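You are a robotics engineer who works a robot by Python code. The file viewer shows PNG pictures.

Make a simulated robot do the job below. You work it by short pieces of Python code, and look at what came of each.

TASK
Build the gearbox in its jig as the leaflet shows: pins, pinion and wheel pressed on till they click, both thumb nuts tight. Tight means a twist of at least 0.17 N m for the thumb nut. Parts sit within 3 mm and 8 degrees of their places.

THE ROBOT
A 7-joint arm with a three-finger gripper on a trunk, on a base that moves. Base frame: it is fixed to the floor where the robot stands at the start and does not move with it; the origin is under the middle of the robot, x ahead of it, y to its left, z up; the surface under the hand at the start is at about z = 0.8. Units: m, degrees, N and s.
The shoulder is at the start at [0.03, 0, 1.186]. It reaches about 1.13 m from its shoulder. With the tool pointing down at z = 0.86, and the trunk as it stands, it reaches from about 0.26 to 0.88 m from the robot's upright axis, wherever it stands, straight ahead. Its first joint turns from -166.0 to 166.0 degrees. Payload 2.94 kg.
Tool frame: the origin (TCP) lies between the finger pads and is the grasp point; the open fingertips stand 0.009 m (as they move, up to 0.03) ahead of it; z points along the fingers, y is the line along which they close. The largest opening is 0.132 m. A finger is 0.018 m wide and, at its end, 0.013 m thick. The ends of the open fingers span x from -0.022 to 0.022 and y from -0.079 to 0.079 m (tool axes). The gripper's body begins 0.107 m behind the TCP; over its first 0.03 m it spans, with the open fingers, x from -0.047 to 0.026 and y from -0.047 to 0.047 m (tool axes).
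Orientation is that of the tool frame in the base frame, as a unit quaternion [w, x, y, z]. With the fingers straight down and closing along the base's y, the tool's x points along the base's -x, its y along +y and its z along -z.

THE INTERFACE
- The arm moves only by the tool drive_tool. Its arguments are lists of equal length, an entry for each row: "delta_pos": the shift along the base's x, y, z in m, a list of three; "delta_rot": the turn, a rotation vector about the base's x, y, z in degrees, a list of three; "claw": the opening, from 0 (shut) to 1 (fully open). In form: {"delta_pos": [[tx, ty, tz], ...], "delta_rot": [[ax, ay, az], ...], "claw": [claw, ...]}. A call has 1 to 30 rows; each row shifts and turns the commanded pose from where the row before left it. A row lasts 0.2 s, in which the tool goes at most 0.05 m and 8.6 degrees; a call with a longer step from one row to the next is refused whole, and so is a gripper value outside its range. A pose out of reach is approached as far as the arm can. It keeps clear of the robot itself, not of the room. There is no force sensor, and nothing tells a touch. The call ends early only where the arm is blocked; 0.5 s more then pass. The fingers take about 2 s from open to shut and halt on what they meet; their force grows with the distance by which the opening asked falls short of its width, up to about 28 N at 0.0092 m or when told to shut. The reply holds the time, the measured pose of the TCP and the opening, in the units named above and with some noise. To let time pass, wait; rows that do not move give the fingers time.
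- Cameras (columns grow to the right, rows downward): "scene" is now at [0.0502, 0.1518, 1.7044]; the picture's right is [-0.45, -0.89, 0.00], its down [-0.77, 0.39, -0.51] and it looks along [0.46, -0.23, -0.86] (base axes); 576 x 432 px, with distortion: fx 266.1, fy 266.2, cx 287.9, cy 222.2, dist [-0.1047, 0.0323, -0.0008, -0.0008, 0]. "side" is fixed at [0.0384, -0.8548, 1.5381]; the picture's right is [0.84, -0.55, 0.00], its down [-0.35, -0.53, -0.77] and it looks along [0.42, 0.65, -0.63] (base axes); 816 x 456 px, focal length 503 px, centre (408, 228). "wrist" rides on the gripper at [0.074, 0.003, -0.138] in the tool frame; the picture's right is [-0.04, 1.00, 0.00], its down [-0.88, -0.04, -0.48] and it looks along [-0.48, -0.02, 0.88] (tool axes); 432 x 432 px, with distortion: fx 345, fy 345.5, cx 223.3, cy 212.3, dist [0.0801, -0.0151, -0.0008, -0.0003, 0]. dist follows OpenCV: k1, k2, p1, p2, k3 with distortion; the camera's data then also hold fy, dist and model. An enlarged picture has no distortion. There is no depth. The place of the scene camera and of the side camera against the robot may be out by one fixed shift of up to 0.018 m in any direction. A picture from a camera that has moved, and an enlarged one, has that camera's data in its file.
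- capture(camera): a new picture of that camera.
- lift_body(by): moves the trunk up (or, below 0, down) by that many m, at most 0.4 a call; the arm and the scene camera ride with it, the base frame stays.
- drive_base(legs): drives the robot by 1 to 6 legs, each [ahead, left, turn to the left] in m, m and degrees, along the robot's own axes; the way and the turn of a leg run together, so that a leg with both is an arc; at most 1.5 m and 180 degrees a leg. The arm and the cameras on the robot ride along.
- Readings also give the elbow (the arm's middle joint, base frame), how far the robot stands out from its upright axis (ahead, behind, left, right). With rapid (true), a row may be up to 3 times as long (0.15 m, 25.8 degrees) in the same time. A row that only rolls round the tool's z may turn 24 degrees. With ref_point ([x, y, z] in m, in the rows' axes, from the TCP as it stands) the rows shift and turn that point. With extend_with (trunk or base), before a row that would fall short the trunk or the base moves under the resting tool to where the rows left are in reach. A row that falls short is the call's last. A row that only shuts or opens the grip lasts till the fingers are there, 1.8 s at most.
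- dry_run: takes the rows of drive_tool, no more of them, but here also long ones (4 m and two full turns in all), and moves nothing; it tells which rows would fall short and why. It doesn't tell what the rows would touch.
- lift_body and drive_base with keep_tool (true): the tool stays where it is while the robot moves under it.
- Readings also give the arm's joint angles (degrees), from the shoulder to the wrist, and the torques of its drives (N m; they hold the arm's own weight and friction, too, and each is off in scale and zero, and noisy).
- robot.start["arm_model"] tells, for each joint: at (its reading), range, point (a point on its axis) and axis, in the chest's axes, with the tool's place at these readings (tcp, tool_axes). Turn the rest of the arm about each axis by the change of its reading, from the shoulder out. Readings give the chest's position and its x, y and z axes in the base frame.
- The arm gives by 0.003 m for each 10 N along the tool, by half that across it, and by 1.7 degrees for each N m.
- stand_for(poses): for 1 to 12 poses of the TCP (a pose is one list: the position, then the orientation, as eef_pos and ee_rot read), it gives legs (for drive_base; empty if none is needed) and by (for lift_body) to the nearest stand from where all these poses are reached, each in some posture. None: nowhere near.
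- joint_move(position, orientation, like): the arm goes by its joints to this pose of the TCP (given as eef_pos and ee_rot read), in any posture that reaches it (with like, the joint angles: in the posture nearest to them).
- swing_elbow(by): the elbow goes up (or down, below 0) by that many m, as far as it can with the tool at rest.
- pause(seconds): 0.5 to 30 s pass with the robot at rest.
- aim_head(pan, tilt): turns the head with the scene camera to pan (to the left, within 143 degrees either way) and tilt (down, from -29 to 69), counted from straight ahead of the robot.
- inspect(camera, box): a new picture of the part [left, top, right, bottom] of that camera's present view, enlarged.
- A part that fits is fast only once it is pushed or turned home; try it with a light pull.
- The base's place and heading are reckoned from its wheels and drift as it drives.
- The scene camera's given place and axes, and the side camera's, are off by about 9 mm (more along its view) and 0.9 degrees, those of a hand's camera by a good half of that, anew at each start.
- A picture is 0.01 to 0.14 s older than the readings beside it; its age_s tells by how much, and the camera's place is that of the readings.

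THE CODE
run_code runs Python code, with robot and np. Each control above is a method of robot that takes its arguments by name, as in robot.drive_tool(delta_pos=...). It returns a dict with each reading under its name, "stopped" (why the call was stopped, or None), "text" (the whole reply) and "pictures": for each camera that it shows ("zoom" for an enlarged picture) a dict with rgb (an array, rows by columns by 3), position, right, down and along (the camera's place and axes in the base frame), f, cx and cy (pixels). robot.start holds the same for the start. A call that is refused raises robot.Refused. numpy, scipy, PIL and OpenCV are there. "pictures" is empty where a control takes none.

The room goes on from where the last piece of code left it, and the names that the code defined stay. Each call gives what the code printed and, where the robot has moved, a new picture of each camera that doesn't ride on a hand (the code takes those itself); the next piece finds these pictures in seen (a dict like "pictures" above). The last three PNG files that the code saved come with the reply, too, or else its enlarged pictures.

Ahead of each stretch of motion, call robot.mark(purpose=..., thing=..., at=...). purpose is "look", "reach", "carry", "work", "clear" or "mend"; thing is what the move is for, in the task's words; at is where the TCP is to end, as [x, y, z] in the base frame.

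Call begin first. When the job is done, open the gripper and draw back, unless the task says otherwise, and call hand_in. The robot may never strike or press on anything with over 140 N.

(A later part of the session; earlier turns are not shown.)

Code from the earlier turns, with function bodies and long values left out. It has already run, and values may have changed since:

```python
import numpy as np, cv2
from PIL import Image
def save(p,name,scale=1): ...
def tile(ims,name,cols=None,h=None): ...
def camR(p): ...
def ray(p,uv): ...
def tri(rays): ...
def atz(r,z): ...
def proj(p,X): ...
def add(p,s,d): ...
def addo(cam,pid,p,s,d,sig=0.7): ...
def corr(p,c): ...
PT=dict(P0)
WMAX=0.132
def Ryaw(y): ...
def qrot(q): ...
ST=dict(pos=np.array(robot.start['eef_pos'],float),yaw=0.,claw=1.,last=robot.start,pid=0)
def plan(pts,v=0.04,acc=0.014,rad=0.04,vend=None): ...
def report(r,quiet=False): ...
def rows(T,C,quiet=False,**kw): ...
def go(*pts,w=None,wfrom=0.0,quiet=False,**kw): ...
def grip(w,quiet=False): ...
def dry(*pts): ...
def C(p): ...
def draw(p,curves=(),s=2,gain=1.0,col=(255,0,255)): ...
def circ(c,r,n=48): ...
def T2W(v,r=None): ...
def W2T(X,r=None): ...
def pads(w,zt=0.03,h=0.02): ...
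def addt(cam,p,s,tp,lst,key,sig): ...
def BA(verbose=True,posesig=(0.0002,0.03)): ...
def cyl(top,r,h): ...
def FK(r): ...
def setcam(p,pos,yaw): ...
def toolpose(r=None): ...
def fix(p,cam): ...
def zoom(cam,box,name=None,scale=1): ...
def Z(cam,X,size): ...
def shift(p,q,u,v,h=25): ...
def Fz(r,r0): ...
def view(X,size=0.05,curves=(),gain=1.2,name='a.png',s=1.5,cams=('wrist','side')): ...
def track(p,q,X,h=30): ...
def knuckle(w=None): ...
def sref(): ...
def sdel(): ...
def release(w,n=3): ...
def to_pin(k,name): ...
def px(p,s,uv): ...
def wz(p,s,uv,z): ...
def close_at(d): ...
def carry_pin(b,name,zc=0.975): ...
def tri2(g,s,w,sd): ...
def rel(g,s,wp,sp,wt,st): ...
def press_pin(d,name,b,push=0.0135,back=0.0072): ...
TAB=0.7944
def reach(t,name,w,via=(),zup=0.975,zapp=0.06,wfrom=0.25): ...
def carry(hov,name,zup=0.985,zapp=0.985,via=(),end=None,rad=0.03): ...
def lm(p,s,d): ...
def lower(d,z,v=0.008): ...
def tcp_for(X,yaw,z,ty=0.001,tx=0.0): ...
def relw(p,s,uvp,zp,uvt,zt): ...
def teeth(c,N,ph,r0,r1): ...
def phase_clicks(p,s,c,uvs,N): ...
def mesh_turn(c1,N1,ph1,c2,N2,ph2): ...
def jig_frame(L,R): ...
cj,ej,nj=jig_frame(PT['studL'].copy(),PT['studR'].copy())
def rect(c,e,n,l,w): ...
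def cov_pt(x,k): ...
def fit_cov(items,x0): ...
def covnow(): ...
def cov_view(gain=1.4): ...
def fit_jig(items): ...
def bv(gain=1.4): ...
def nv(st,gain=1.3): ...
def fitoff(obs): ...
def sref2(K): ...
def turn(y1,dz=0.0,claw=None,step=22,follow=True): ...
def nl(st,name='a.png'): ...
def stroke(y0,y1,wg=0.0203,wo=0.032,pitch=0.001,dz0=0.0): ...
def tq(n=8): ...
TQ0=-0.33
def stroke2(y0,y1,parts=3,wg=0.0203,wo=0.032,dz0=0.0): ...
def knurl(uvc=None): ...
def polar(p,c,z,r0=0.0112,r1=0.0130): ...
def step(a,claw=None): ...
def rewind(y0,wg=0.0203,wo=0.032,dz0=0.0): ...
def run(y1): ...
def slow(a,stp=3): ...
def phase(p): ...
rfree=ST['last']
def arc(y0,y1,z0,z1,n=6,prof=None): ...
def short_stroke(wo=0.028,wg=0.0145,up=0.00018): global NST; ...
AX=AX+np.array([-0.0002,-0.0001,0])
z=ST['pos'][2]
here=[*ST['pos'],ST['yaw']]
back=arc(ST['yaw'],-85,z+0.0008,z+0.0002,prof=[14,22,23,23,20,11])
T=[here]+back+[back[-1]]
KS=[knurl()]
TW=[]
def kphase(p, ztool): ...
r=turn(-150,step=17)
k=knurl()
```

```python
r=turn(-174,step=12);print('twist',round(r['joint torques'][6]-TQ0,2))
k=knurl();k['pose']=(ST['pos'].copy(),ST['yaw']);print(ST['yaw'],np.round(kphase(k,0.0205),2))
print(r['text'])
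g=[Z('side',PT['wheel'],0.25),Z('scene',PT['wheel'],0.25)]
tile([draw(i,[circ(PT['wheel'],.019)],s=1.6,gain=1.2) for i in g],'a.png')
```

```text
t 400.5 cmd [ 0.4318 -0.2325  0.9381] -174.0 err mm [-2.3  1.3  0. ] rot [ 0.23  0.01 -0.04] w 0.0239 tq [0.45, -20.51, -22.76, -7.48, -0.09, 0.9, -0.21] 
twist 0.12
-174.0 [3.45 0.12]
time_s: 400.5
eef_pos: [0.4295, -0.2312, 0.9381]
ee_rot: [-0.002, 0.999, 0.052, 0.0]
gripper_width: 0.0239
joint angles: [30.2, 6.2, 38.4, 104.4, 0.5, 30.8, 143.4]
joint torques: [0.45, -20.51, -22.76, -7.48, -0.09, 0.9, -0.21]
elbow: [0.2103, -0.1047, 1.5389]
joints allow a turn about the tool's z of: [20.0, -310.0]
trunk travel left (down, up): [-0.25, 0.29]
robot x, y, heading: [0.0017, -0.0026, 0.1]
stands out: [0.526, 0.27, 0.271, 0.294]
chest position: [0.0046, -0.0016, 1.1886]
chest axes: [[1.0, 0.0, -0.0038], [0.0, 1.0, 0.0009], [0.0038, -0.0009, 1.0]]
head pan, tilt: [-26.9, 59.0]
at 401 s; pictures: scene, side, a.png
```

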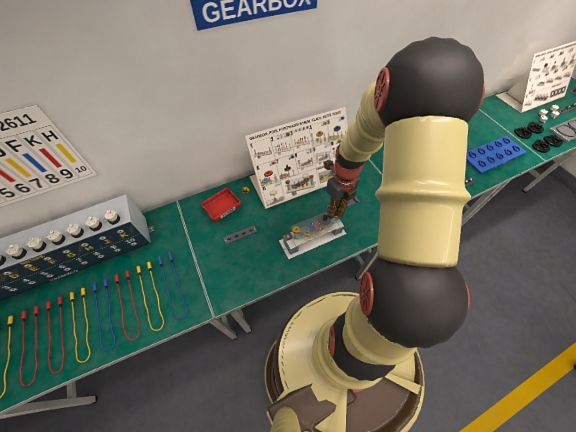

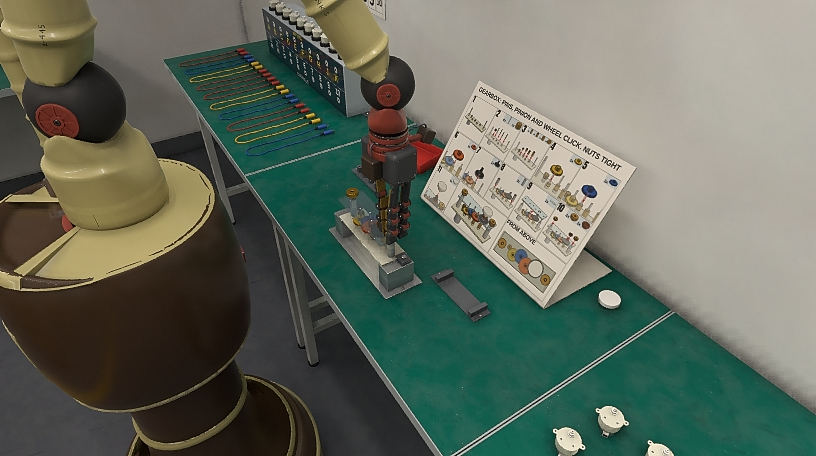

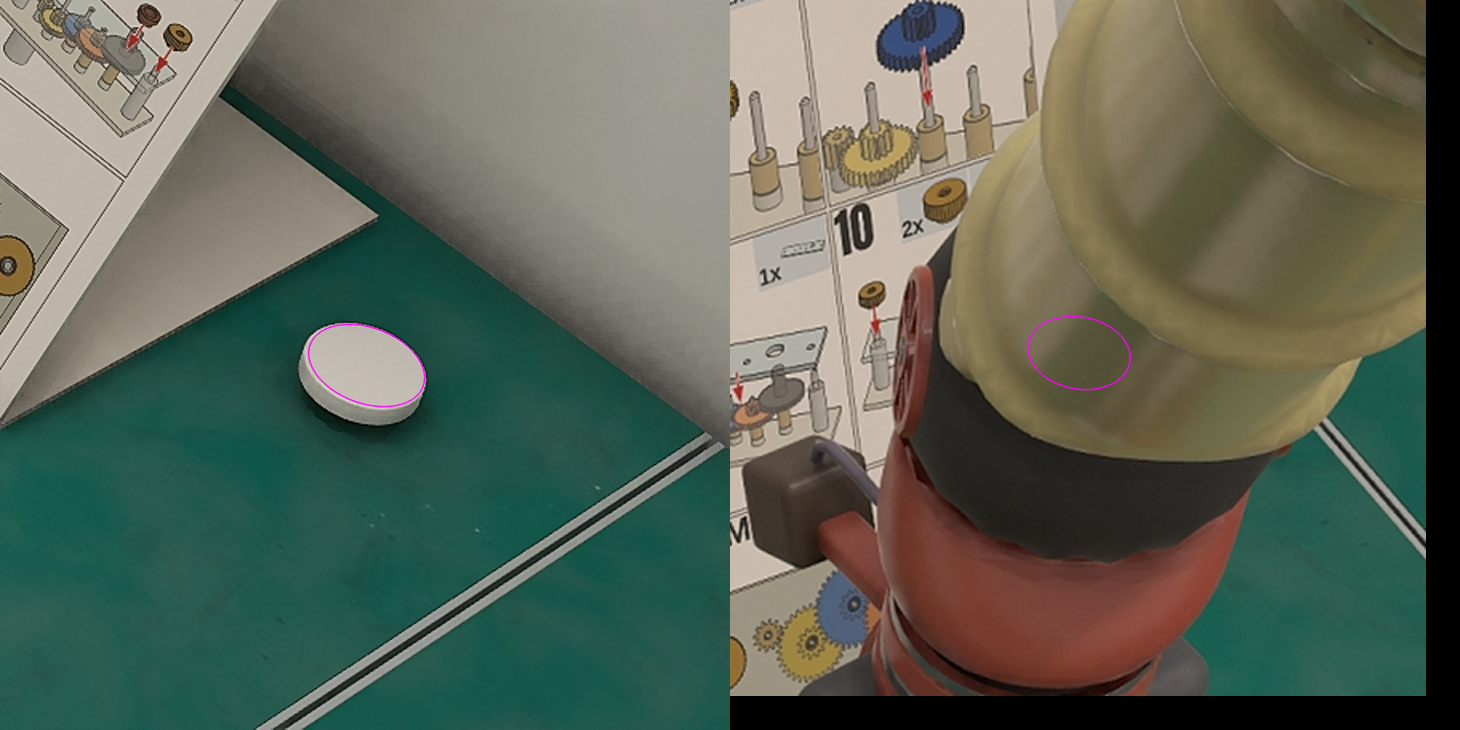

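```python
pa=zoom('side',[520,140,700,330]);Image.fromarray(draw(pa,[],s=2,gain=1.2)).save('a.png')
pb=zoom('side',[200,150,520,456]);Image.fromarray(draw(pb,[],s=2,gain=1.3)).save('b.png')
for yaw in (90,0):
    q=Ryaw(yaw).as_quat();q=[q[3],q[0],q[1],q[2]]
    print(robot.stand_for(poses=[[0.7364,-0.527,0.83]+q,[0.7364,-0.527,0.90]+q,[0.438,-0.196,0.94]+q])['text'])
print(pa['rgb'].shape,pb['rgb'].shape)
```

```text
legs: [[0.15, -0.15, 0.0]]
by: 0.1
legs: [[0.15, -0.15, 0.0]]
by: 0.1
(456, 816, 3) (456, 816, 3)
at 401 s; pictures: scene, side, a.png, b.png
```

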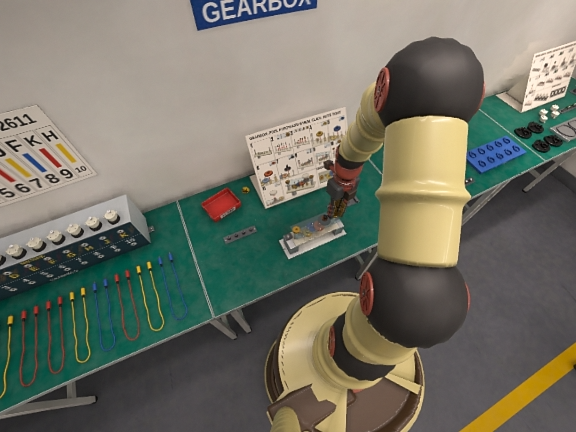

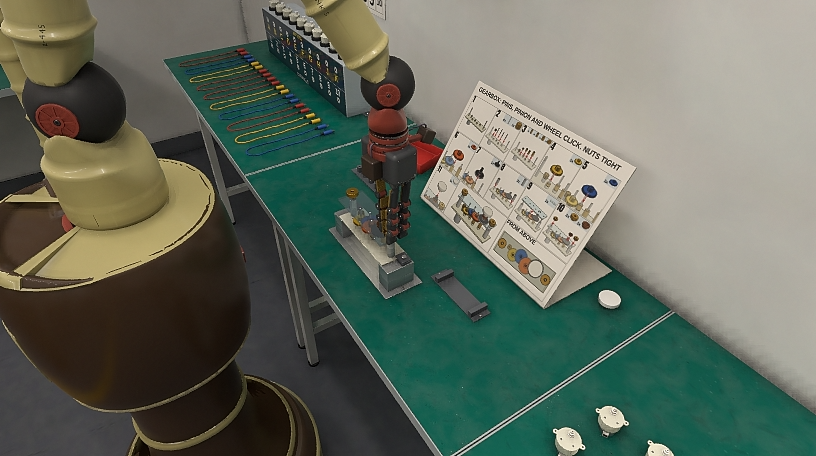

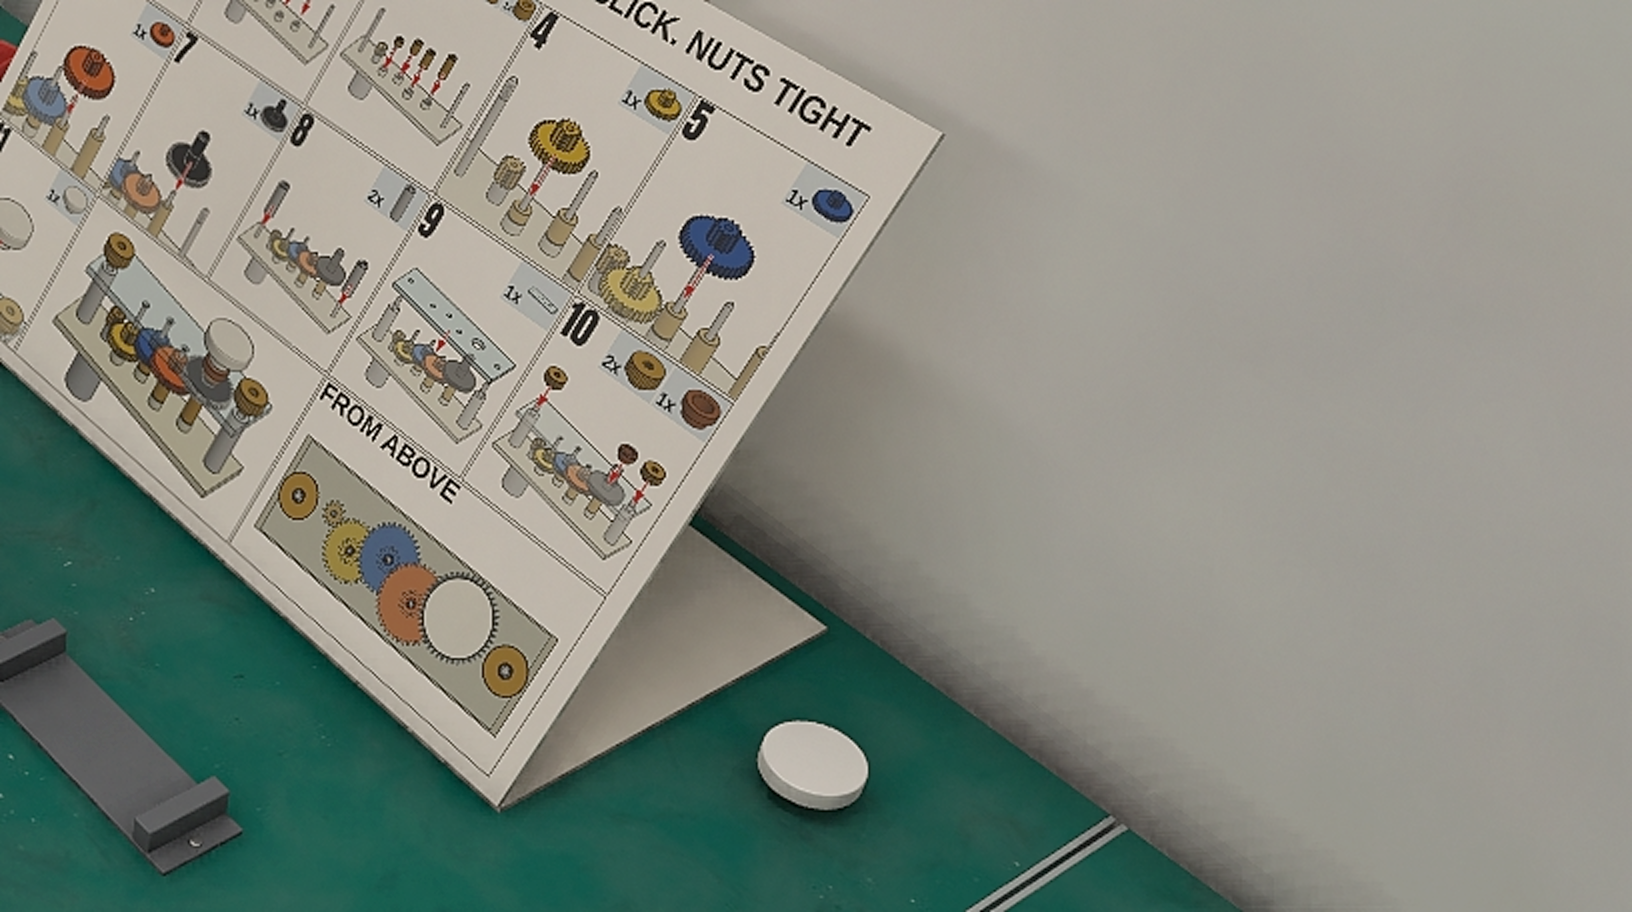

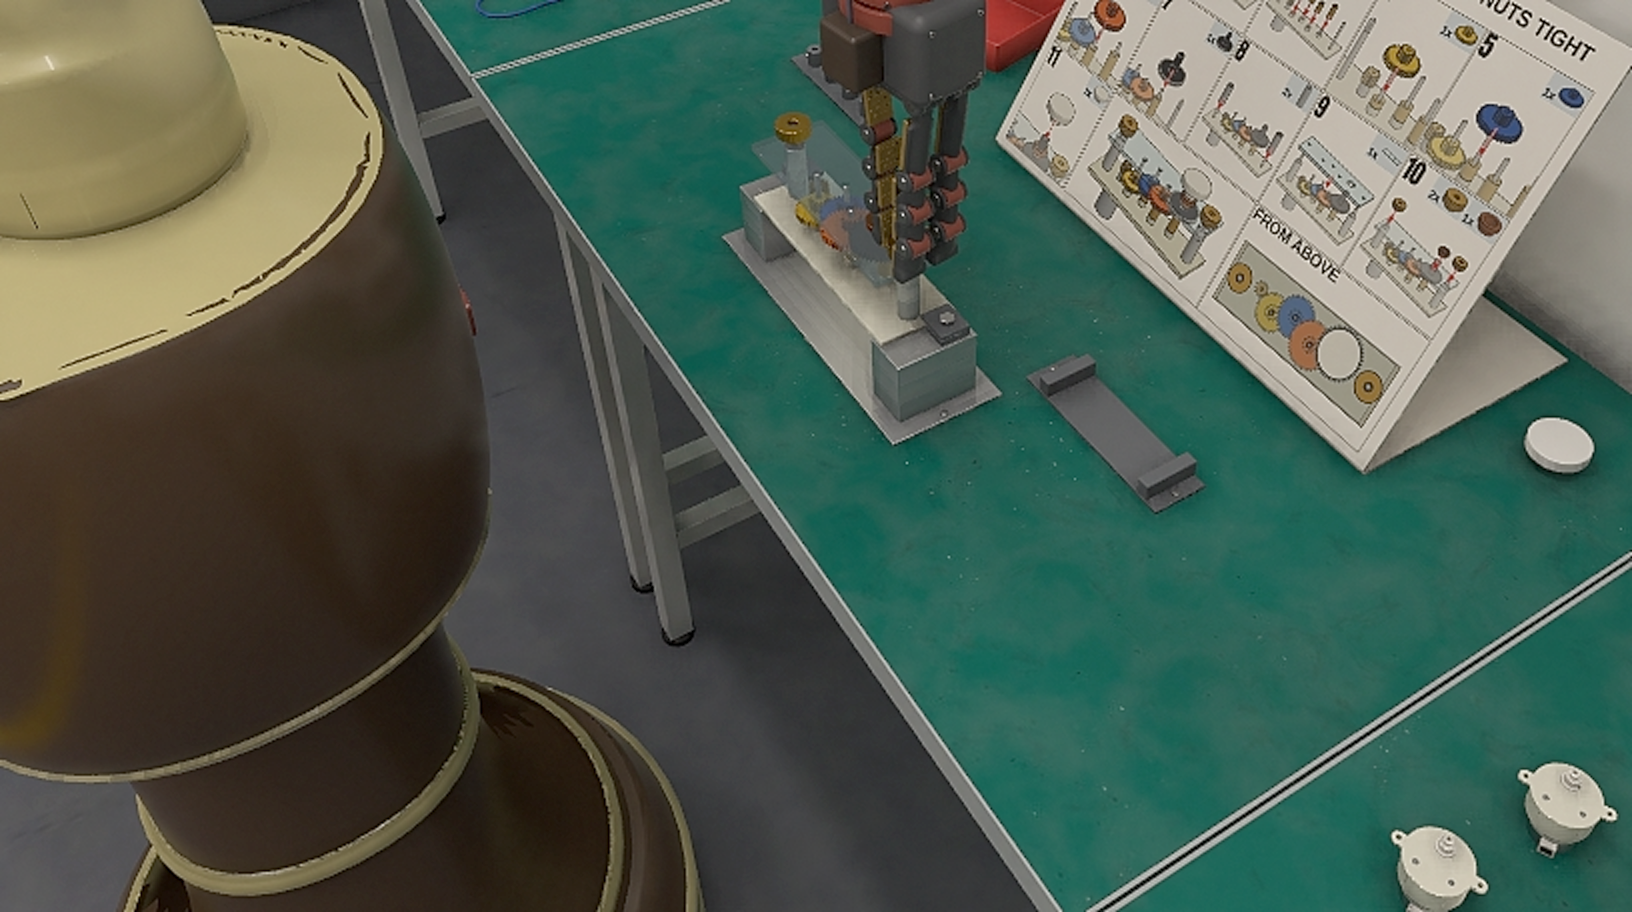

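```python
f1=wz(pa,2,(500,810),TAB);f2=wz(pa,2,(827,630),TAB);print('leaflet foot',f1,f2)
print('table back',wz(pa,2,(720,522),TAB),wz(pa,2,(1240,908),TAB))
o,dd=px(pa,2,(944,133));u=(f2-f1)/np.linalg.norm(f2-f1);n=np.array([-u[1],u[0],0]);T_=o+dd*((f1-o)@n)/(dd@n);print('top corner',T_)
for z in (0.808,0.812,0.816): print('wheel',wz(pa,2,(814,758),z))
print('table front',wz(pb,2,(472,76),TAB),wz(pb,2,(760,490),TAB),wz(pb,2,(1056,908),TAB))
print('leg',wz(pb,2,(678,638),0),'base rim',wz(pb,2,(700,880),0.03))
pw=Z('side',PT['wheel'],0.06);Image.fromarray(draw(pw,[],s=2.5,gain=1.8)).save('a.png')
pl=zoom('side',[440,180,470,210]);Image.fromarray(draw(pl,[],s=2,gain=1.1)).save('b.png')
```

```text
leaflet foot [ 0.6262 -0.4677  0.7944] [ 0.8174 -0.4736  0.7944]
table back [ 0.8342 -0.4014  0.7944] [ 0.8244 -0.6597  0.7944]
top corner [ 0.7751 -0.4723  1.0596]
wheel [ 0.7391 -0.5251  0.808 ]
wheel [ 0.7352 -0.5269  0.812 ]
wheel [ 0.7314 -0.5288  0.816 ]
table front [0.3148 0.2874 0.7944] [ 0.2998 -0.266   0.7944] [ 0.2934 -0.5834  0.7944]
leg [0.3822 0.2266 0.    ] base rim [ 0.2651 -0.0739  0.03  ]
at 401 s; pictures: a.png, b.png
```

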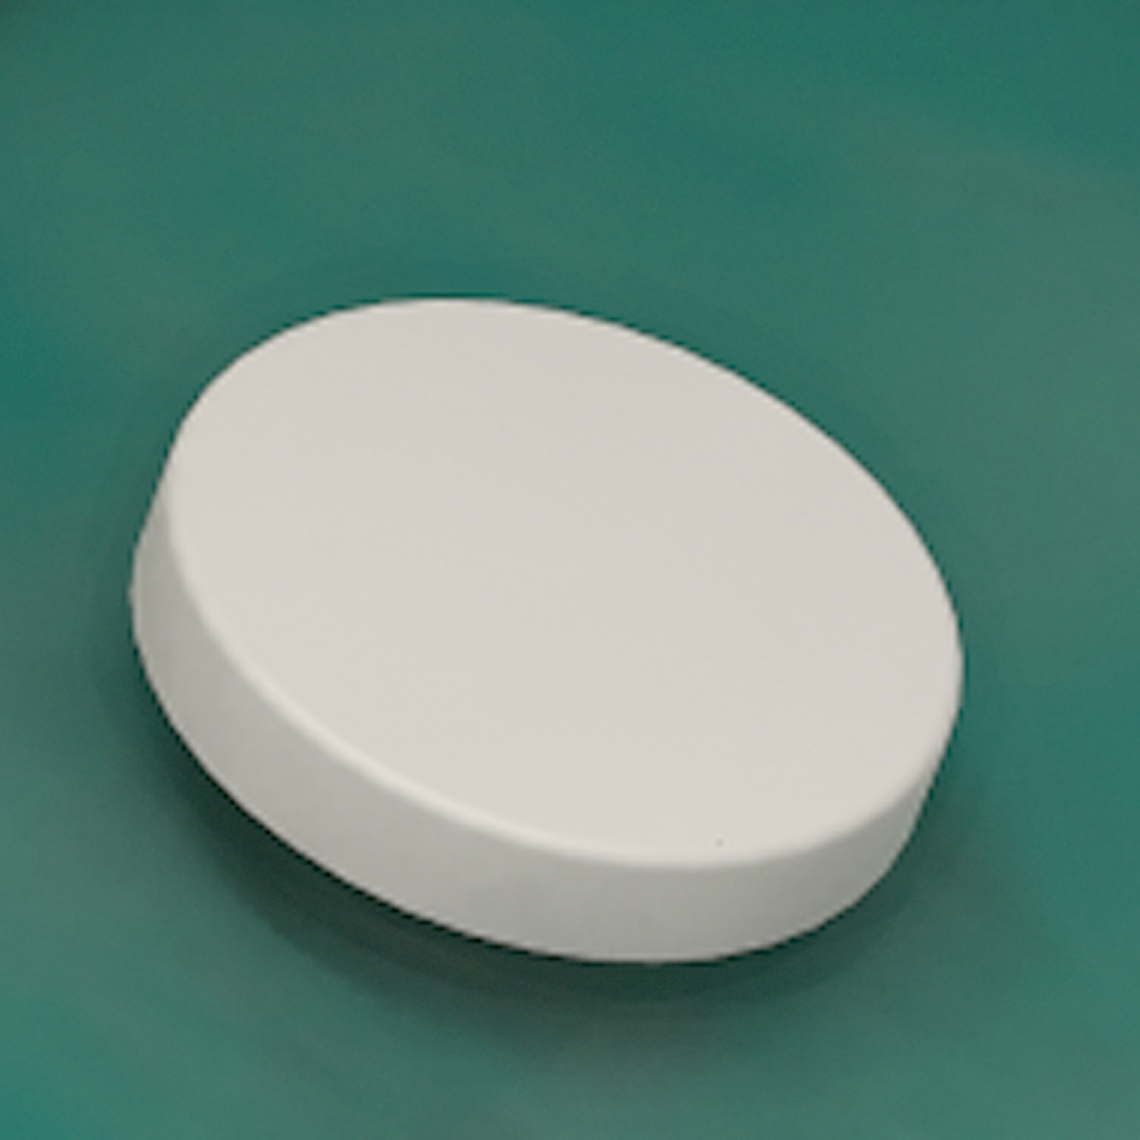

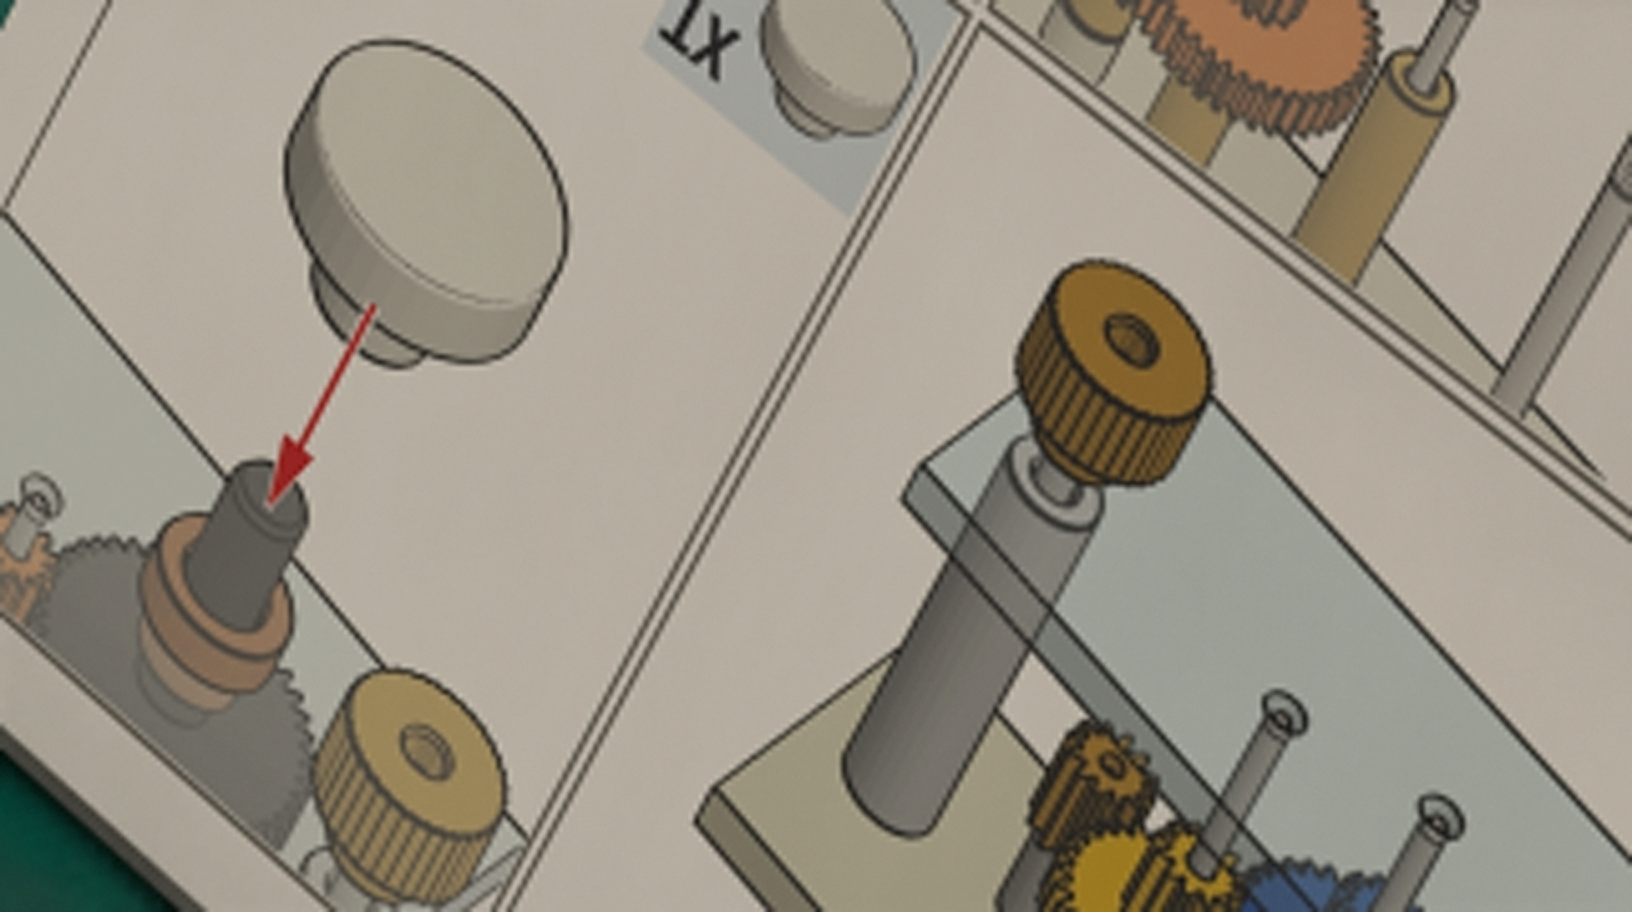

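```python
p0=ST['pos'].copy()
robot.mark(purpose='clear',thing='thumb nut',at=[p0[0],p0[1],0.975])
release(0.028)
robot.mark(purpose='reach',thing='wheel',at=[0.733,-0.528,0.838])
r=go([p0[0],p0[1],0.99],[0.58,-0.415,0.96,-1.8],rad=0.03,acc=0.012,w=0.058,wfrom=0.3)
sA=Z('side',cj+[0,0,0.03],0.2);Image.fromarray(draw(sA,[],s=2,gain=1.2)).save('b.png')
r0=r;b0=np.array(r0['robot x, y, heading'])
r=robot.drive_base(legs=[[-0.003,-0.13,0]]);print(r['text'])
b1=np.array(r['robot x, y, heading'])
```

```text
t 406.8 cmd [ 0.58  -0.415  0.96 ] -1.8 err mm [-1.2  1.3 -0.9] rot [ 0.35  0.11 -0.26] w 0.0582 tq [0.01, -33.7, -28.31, -10.64, 0.2, 0.17, -0.29] 
time_s: 408.3
eef_pos: [0.577, -0.5389, 0.9618]
ee_rot: [0.001, 0.015, 1.0, -0.001]
gripper_width: 0.0582
joint angles: [36.9, 32.8, 25.3, 70.9, 0.1, 50.7, -35.3]
joint torques: [1.78, -32.49, -28.3, -10.83, 0.13, 0.14, -0.36]
elbow: [0.2918, -0.3302, 1.4601]
trunk travel left (down, up): [-0.254, 0.286]
robot x, y, heading: [-0.0042, -0.131, 0.1]
stands out: [0.645, 0.27, 0.272, 0.473]
chest position: [0.0028, -0.1287, 1.189]
chest axes: [[1.0, -0.0001, -0.0047], [0.0001, 1.0, 0.0006], [0.0047, -0.0006, 1.0]]
head pan, tilt: [-26.9, 59.0]
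at 408 s; pictures: scene, side, b.png
```

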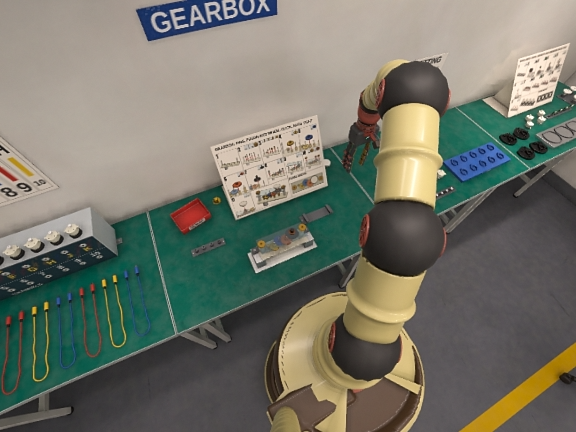

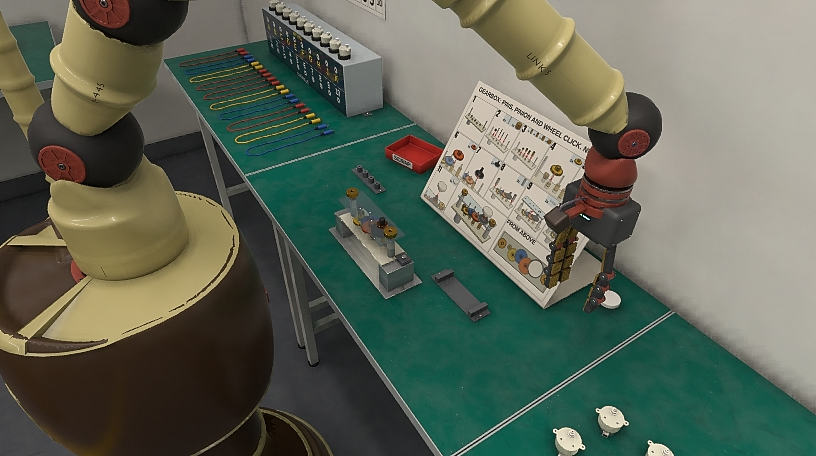

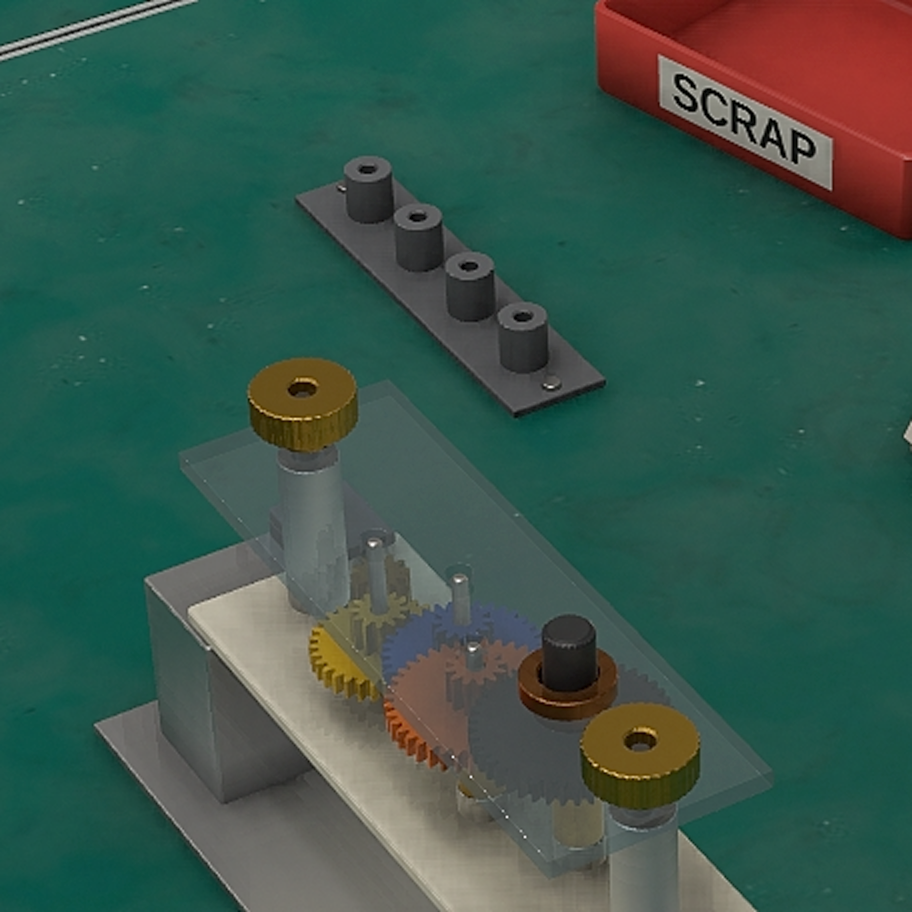

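```python
ST['pos']=np.array([0.578,-0.5412,0.958]);ST['last']=r;ST['pid']+=1
w=zoom('wrist',[0,0,432,432]);Image.fromarray(draw(w,[f1,f2,circ([0.7352,-0.5269,0.812],.02)],s=2,gain=1.2)).save('a.png')
g=[Z('wrist',[0.735,-0.527,0.812],.07),Z('wrist',f1,.04),Z('wrist',f2,.04),Z('side',T2W([0,0,0.01]),.12)]
tile([draw(i,[f1,f2,circ([0.7352,-0.5269,0.812],.02)]+pads(0.058),s=1.4,gain=1.3) for i in g],'b.png',cols=2)
```

```text
at 408 s; pictures: a.png, b.png
```

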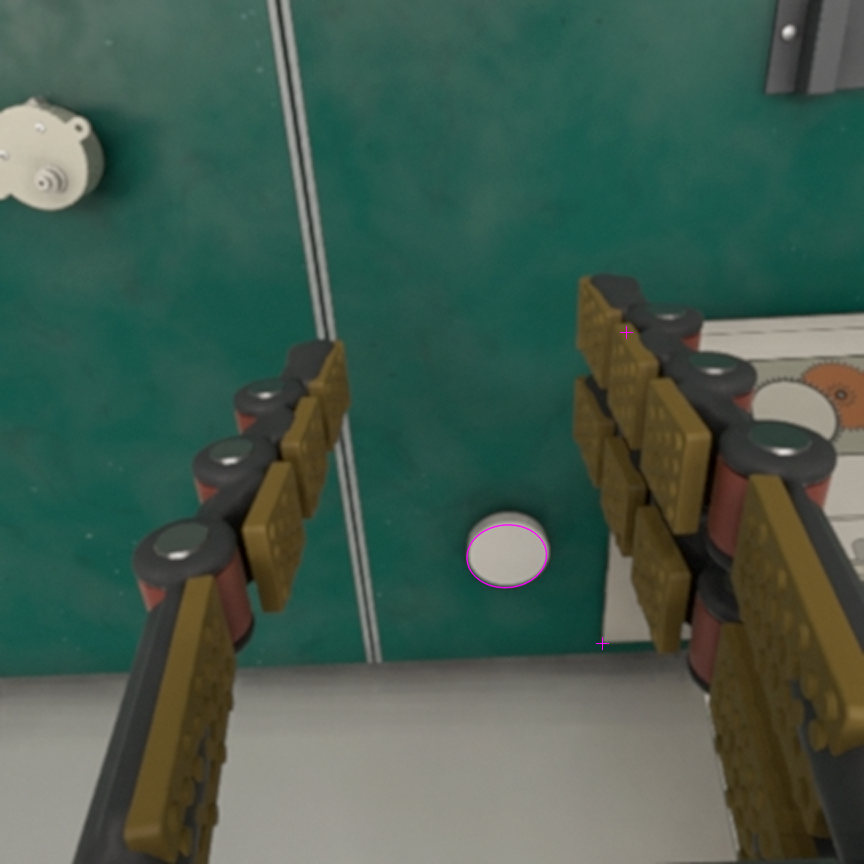

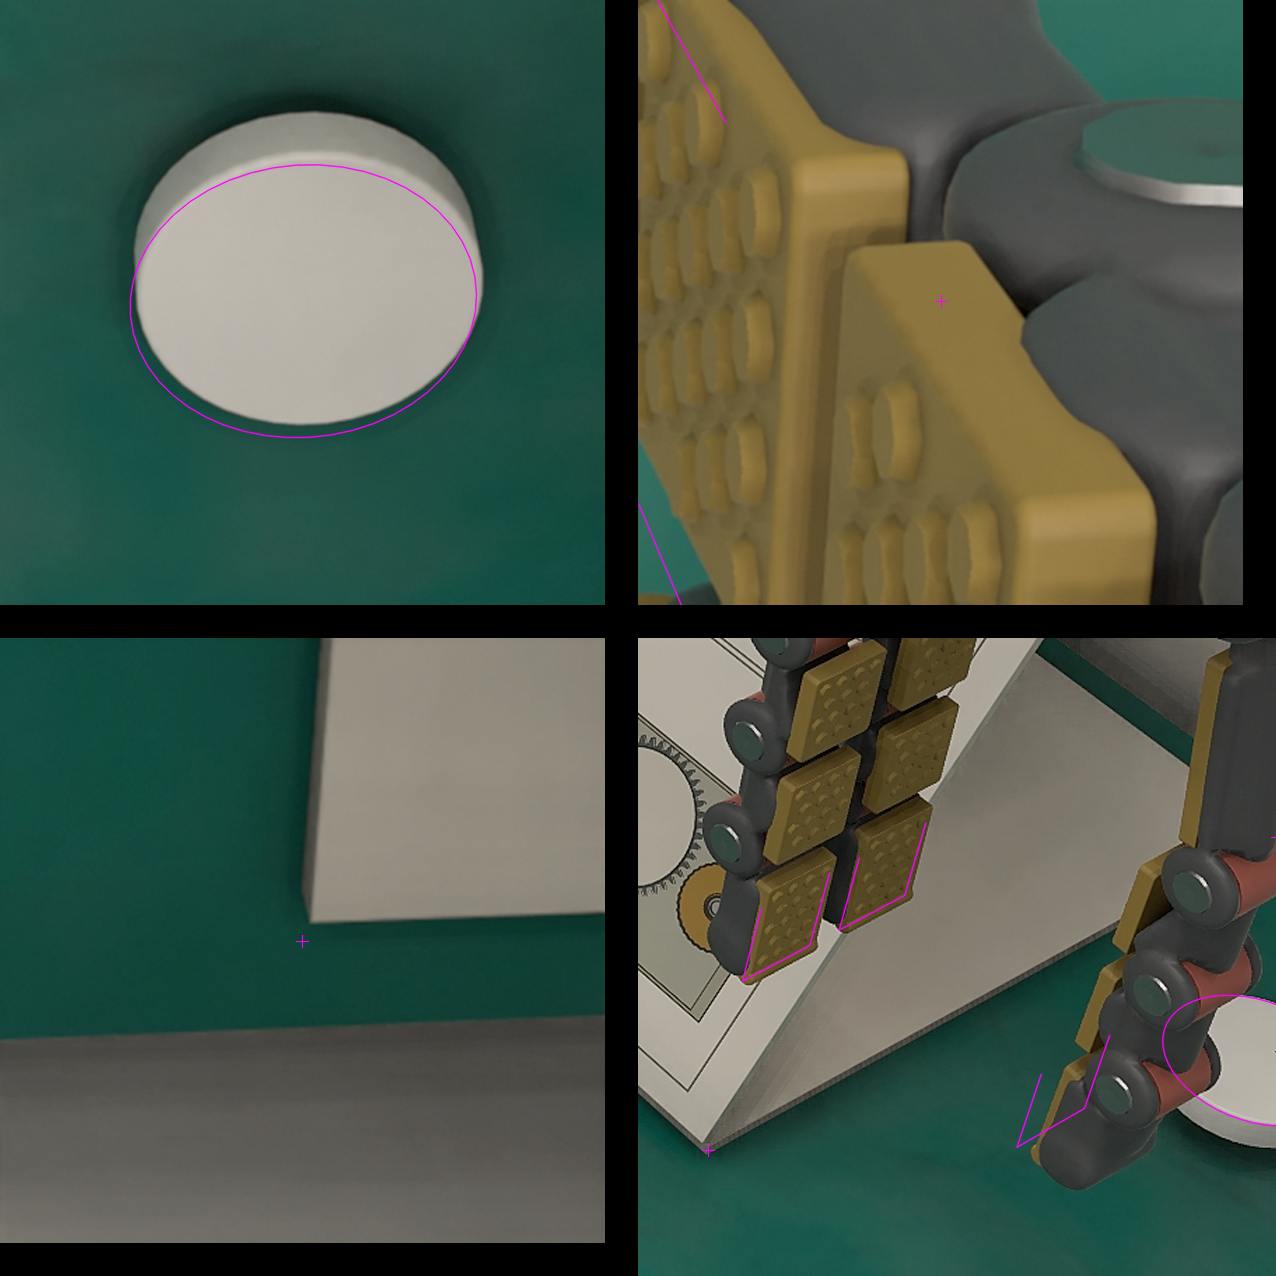

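```python
def box(x0,x1,y0,y1,z0,z1):
    c=lambda z:T2W([[x0,y0,z],[x1,y0,z],[x1,y1,z],[x0,y1,z],[x0,y0,z]])
    return [c(z0),c(z1)]+[T2W([[x,y,z0],[x,y,z1]]) for x in(x0,x1) for y in(y0,y1)]
cur=box(-.026,.026,-.047,.047,-.107,-.165)+[circ(T2W([0,0,z]),.047) for z in(-.2,-.24)]
s=Z('side',T2W([0,0,-0.17]),.26);Image.fromarray(draw(s,cur,s=2.2,gain=1.5)).save('a.png')
o,dd=px(g[0],1.4,(309,288));o2,d2=px(pw,2.5,(565,580));print(tri([(o,dd),(o2,d2)]))
```

```text
(array([ 0.7359, -0.5263,  0.81  ]), [np.float64(0.0011631105691304424), np.float64(0.0011631105691304647)])
at 408 s; pictures: a.png
```

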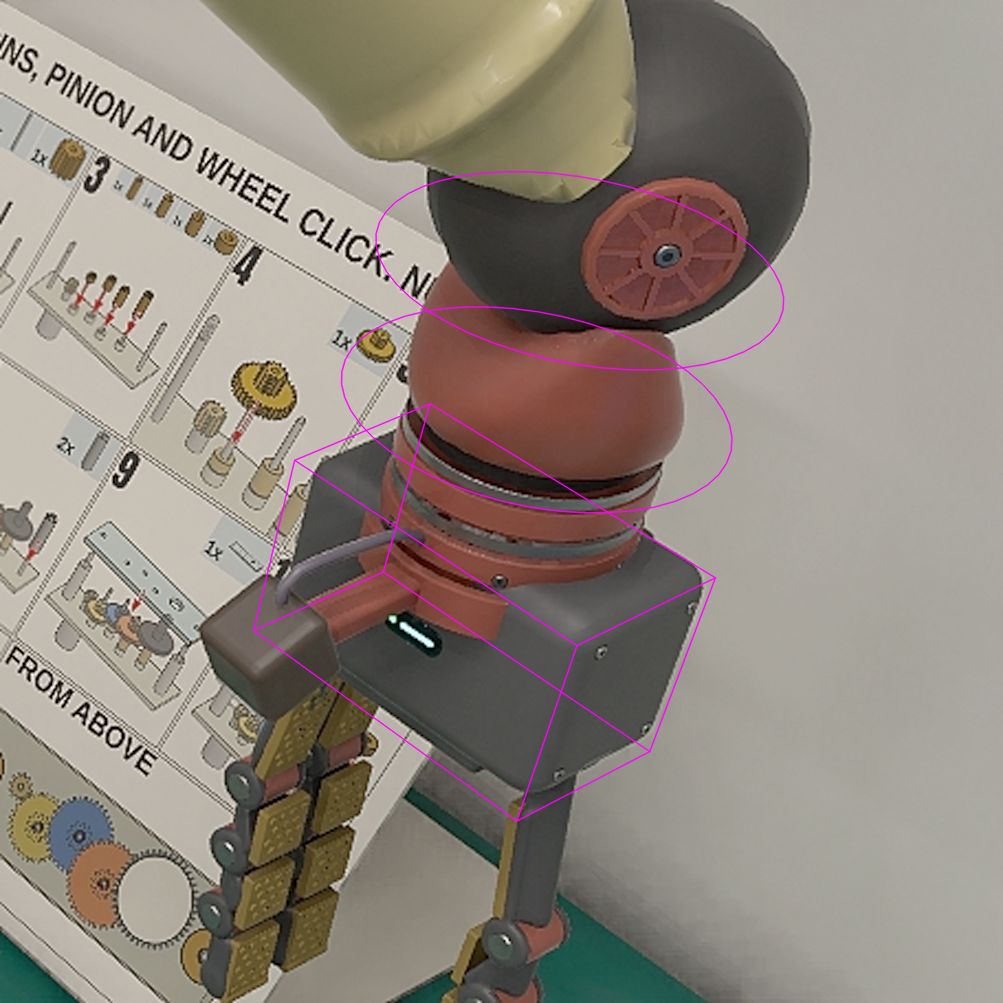

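```python
t=np.array([0.7352,-0.5275,0.8355,-1.8])
print(dry([0.70,-0.533,0.89,-1.8],[0.7352,-0.530,0.875,-1.8],t))
robot.mark(purpose='reach',thing='wheel',at=t[:3].tolist())
r=go([0.7352,-0.531,0.885],t,rad=0.03,acc=0.01,vend=0.004,v=0.035,w=0.055,wfrom=0.0)
W0=np.array([0.7359,-0.5263,0.812])
g=view(W0,0.08,[circ(W0,.02)]+pads(0.055))
s=Z('side',T2W([0,0,-0.1]),.3);Image.fromarray(draw(s,[],s=2,gain=1.3)).save('b.png')
```

```text
every row is in reach
t 411.3 cmd [ 0.7352 -0.5275  0.8355] -1.8 err mm [-0.6 -0.9  2.7] rot [-0.11  0.    0.08] w 0.0549 tq [0.14, -40.97, -29.79, -11.45, 0.16, 0.17, -0.34]
at 411 s; pictures: scene, side, a.png, b.png
```

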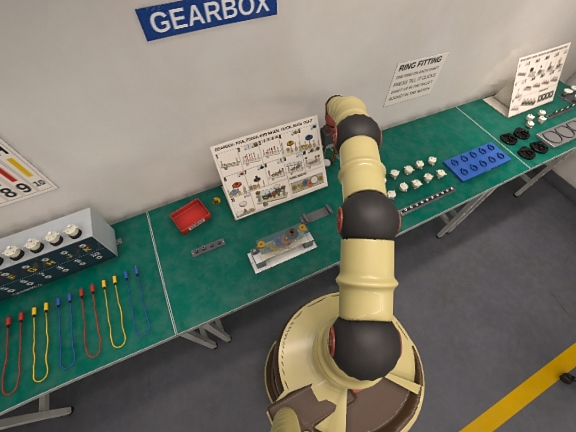

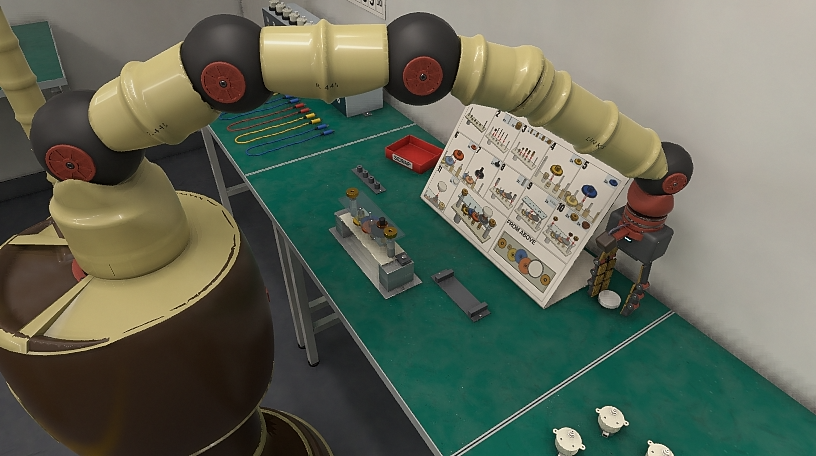

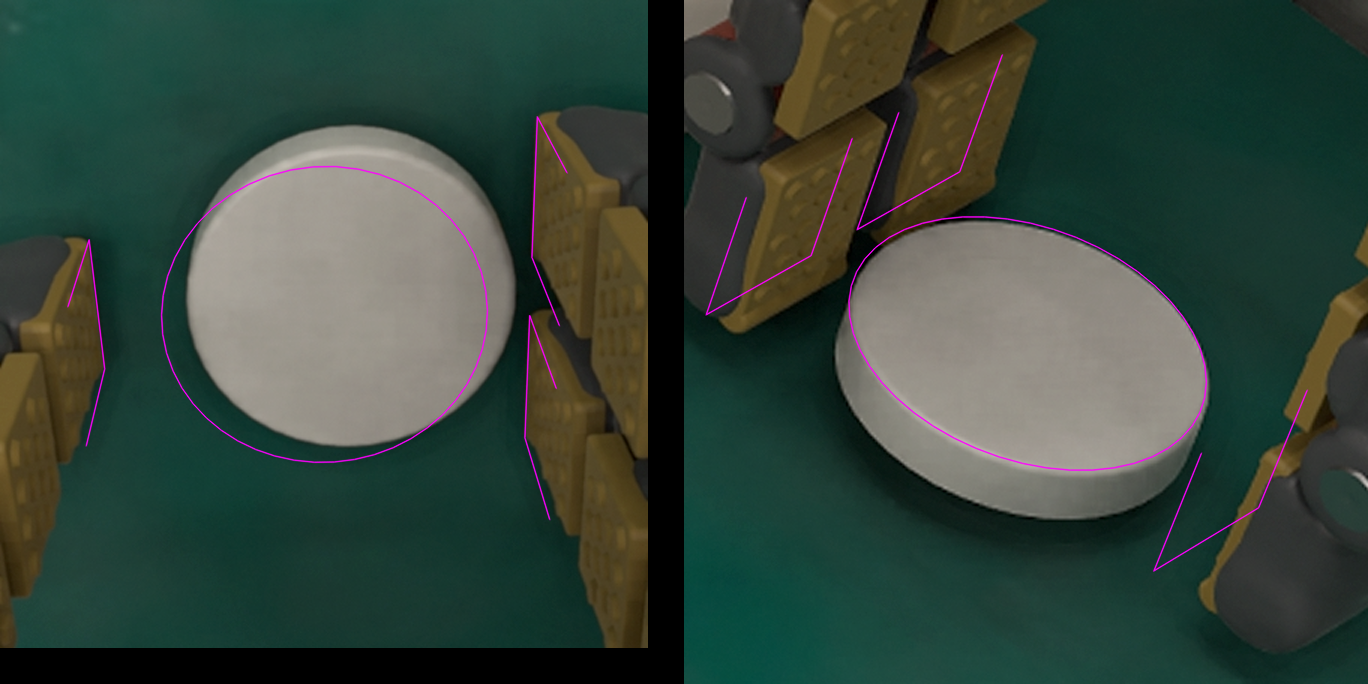

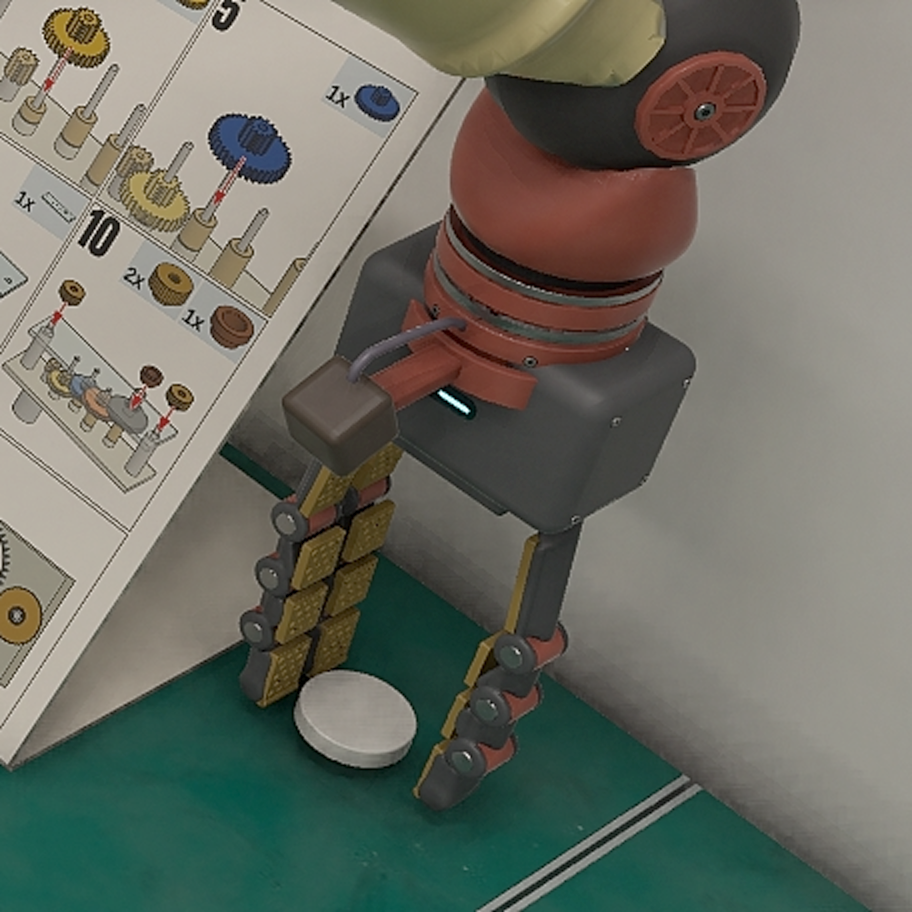

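```python
N=wz(g[0],1.5,(351,298),ST['pos'][2]-0.0222);nt=W2T(N);print(nt*1e3)
d=Ryaw(ST['yaw']).apply([nt[0]-0.0001,nt[1]-0.0002,0]);d[2]=0
p0=ST['pos'].copy();tt=np.r_[p0+d,ST['yaw']]
r=rows([np.r_[p0+d*0.6,ST['yaw']],tt,tt,tt],[ST['claw'],ST['claw'],0,0])
gw=[Z('wrist',T2W([0,0,0.022]),.06),Z('side',[0.7352,-0.5269,0.812],.08)]
tile([draw(i,[circ(T2W([0,0.0002,0.0222]),.02)],s=1.6,gain=1.2) for i in gw],'a.png')
```

```text
[ 2.9858  4.5912 22.2   ]
t 413.2 cmd [ 0.7325 -0.523   0.8355] -1.8 err mm [-0.7 -1.   2.4] rot [-0.   -0.11  0.08] w 0.0391 tq [0.25, -40.73, -29.7, -11.26, 0.12, 0.15, -0.34]
at 413 s; pictures: scene, side, a.png
```

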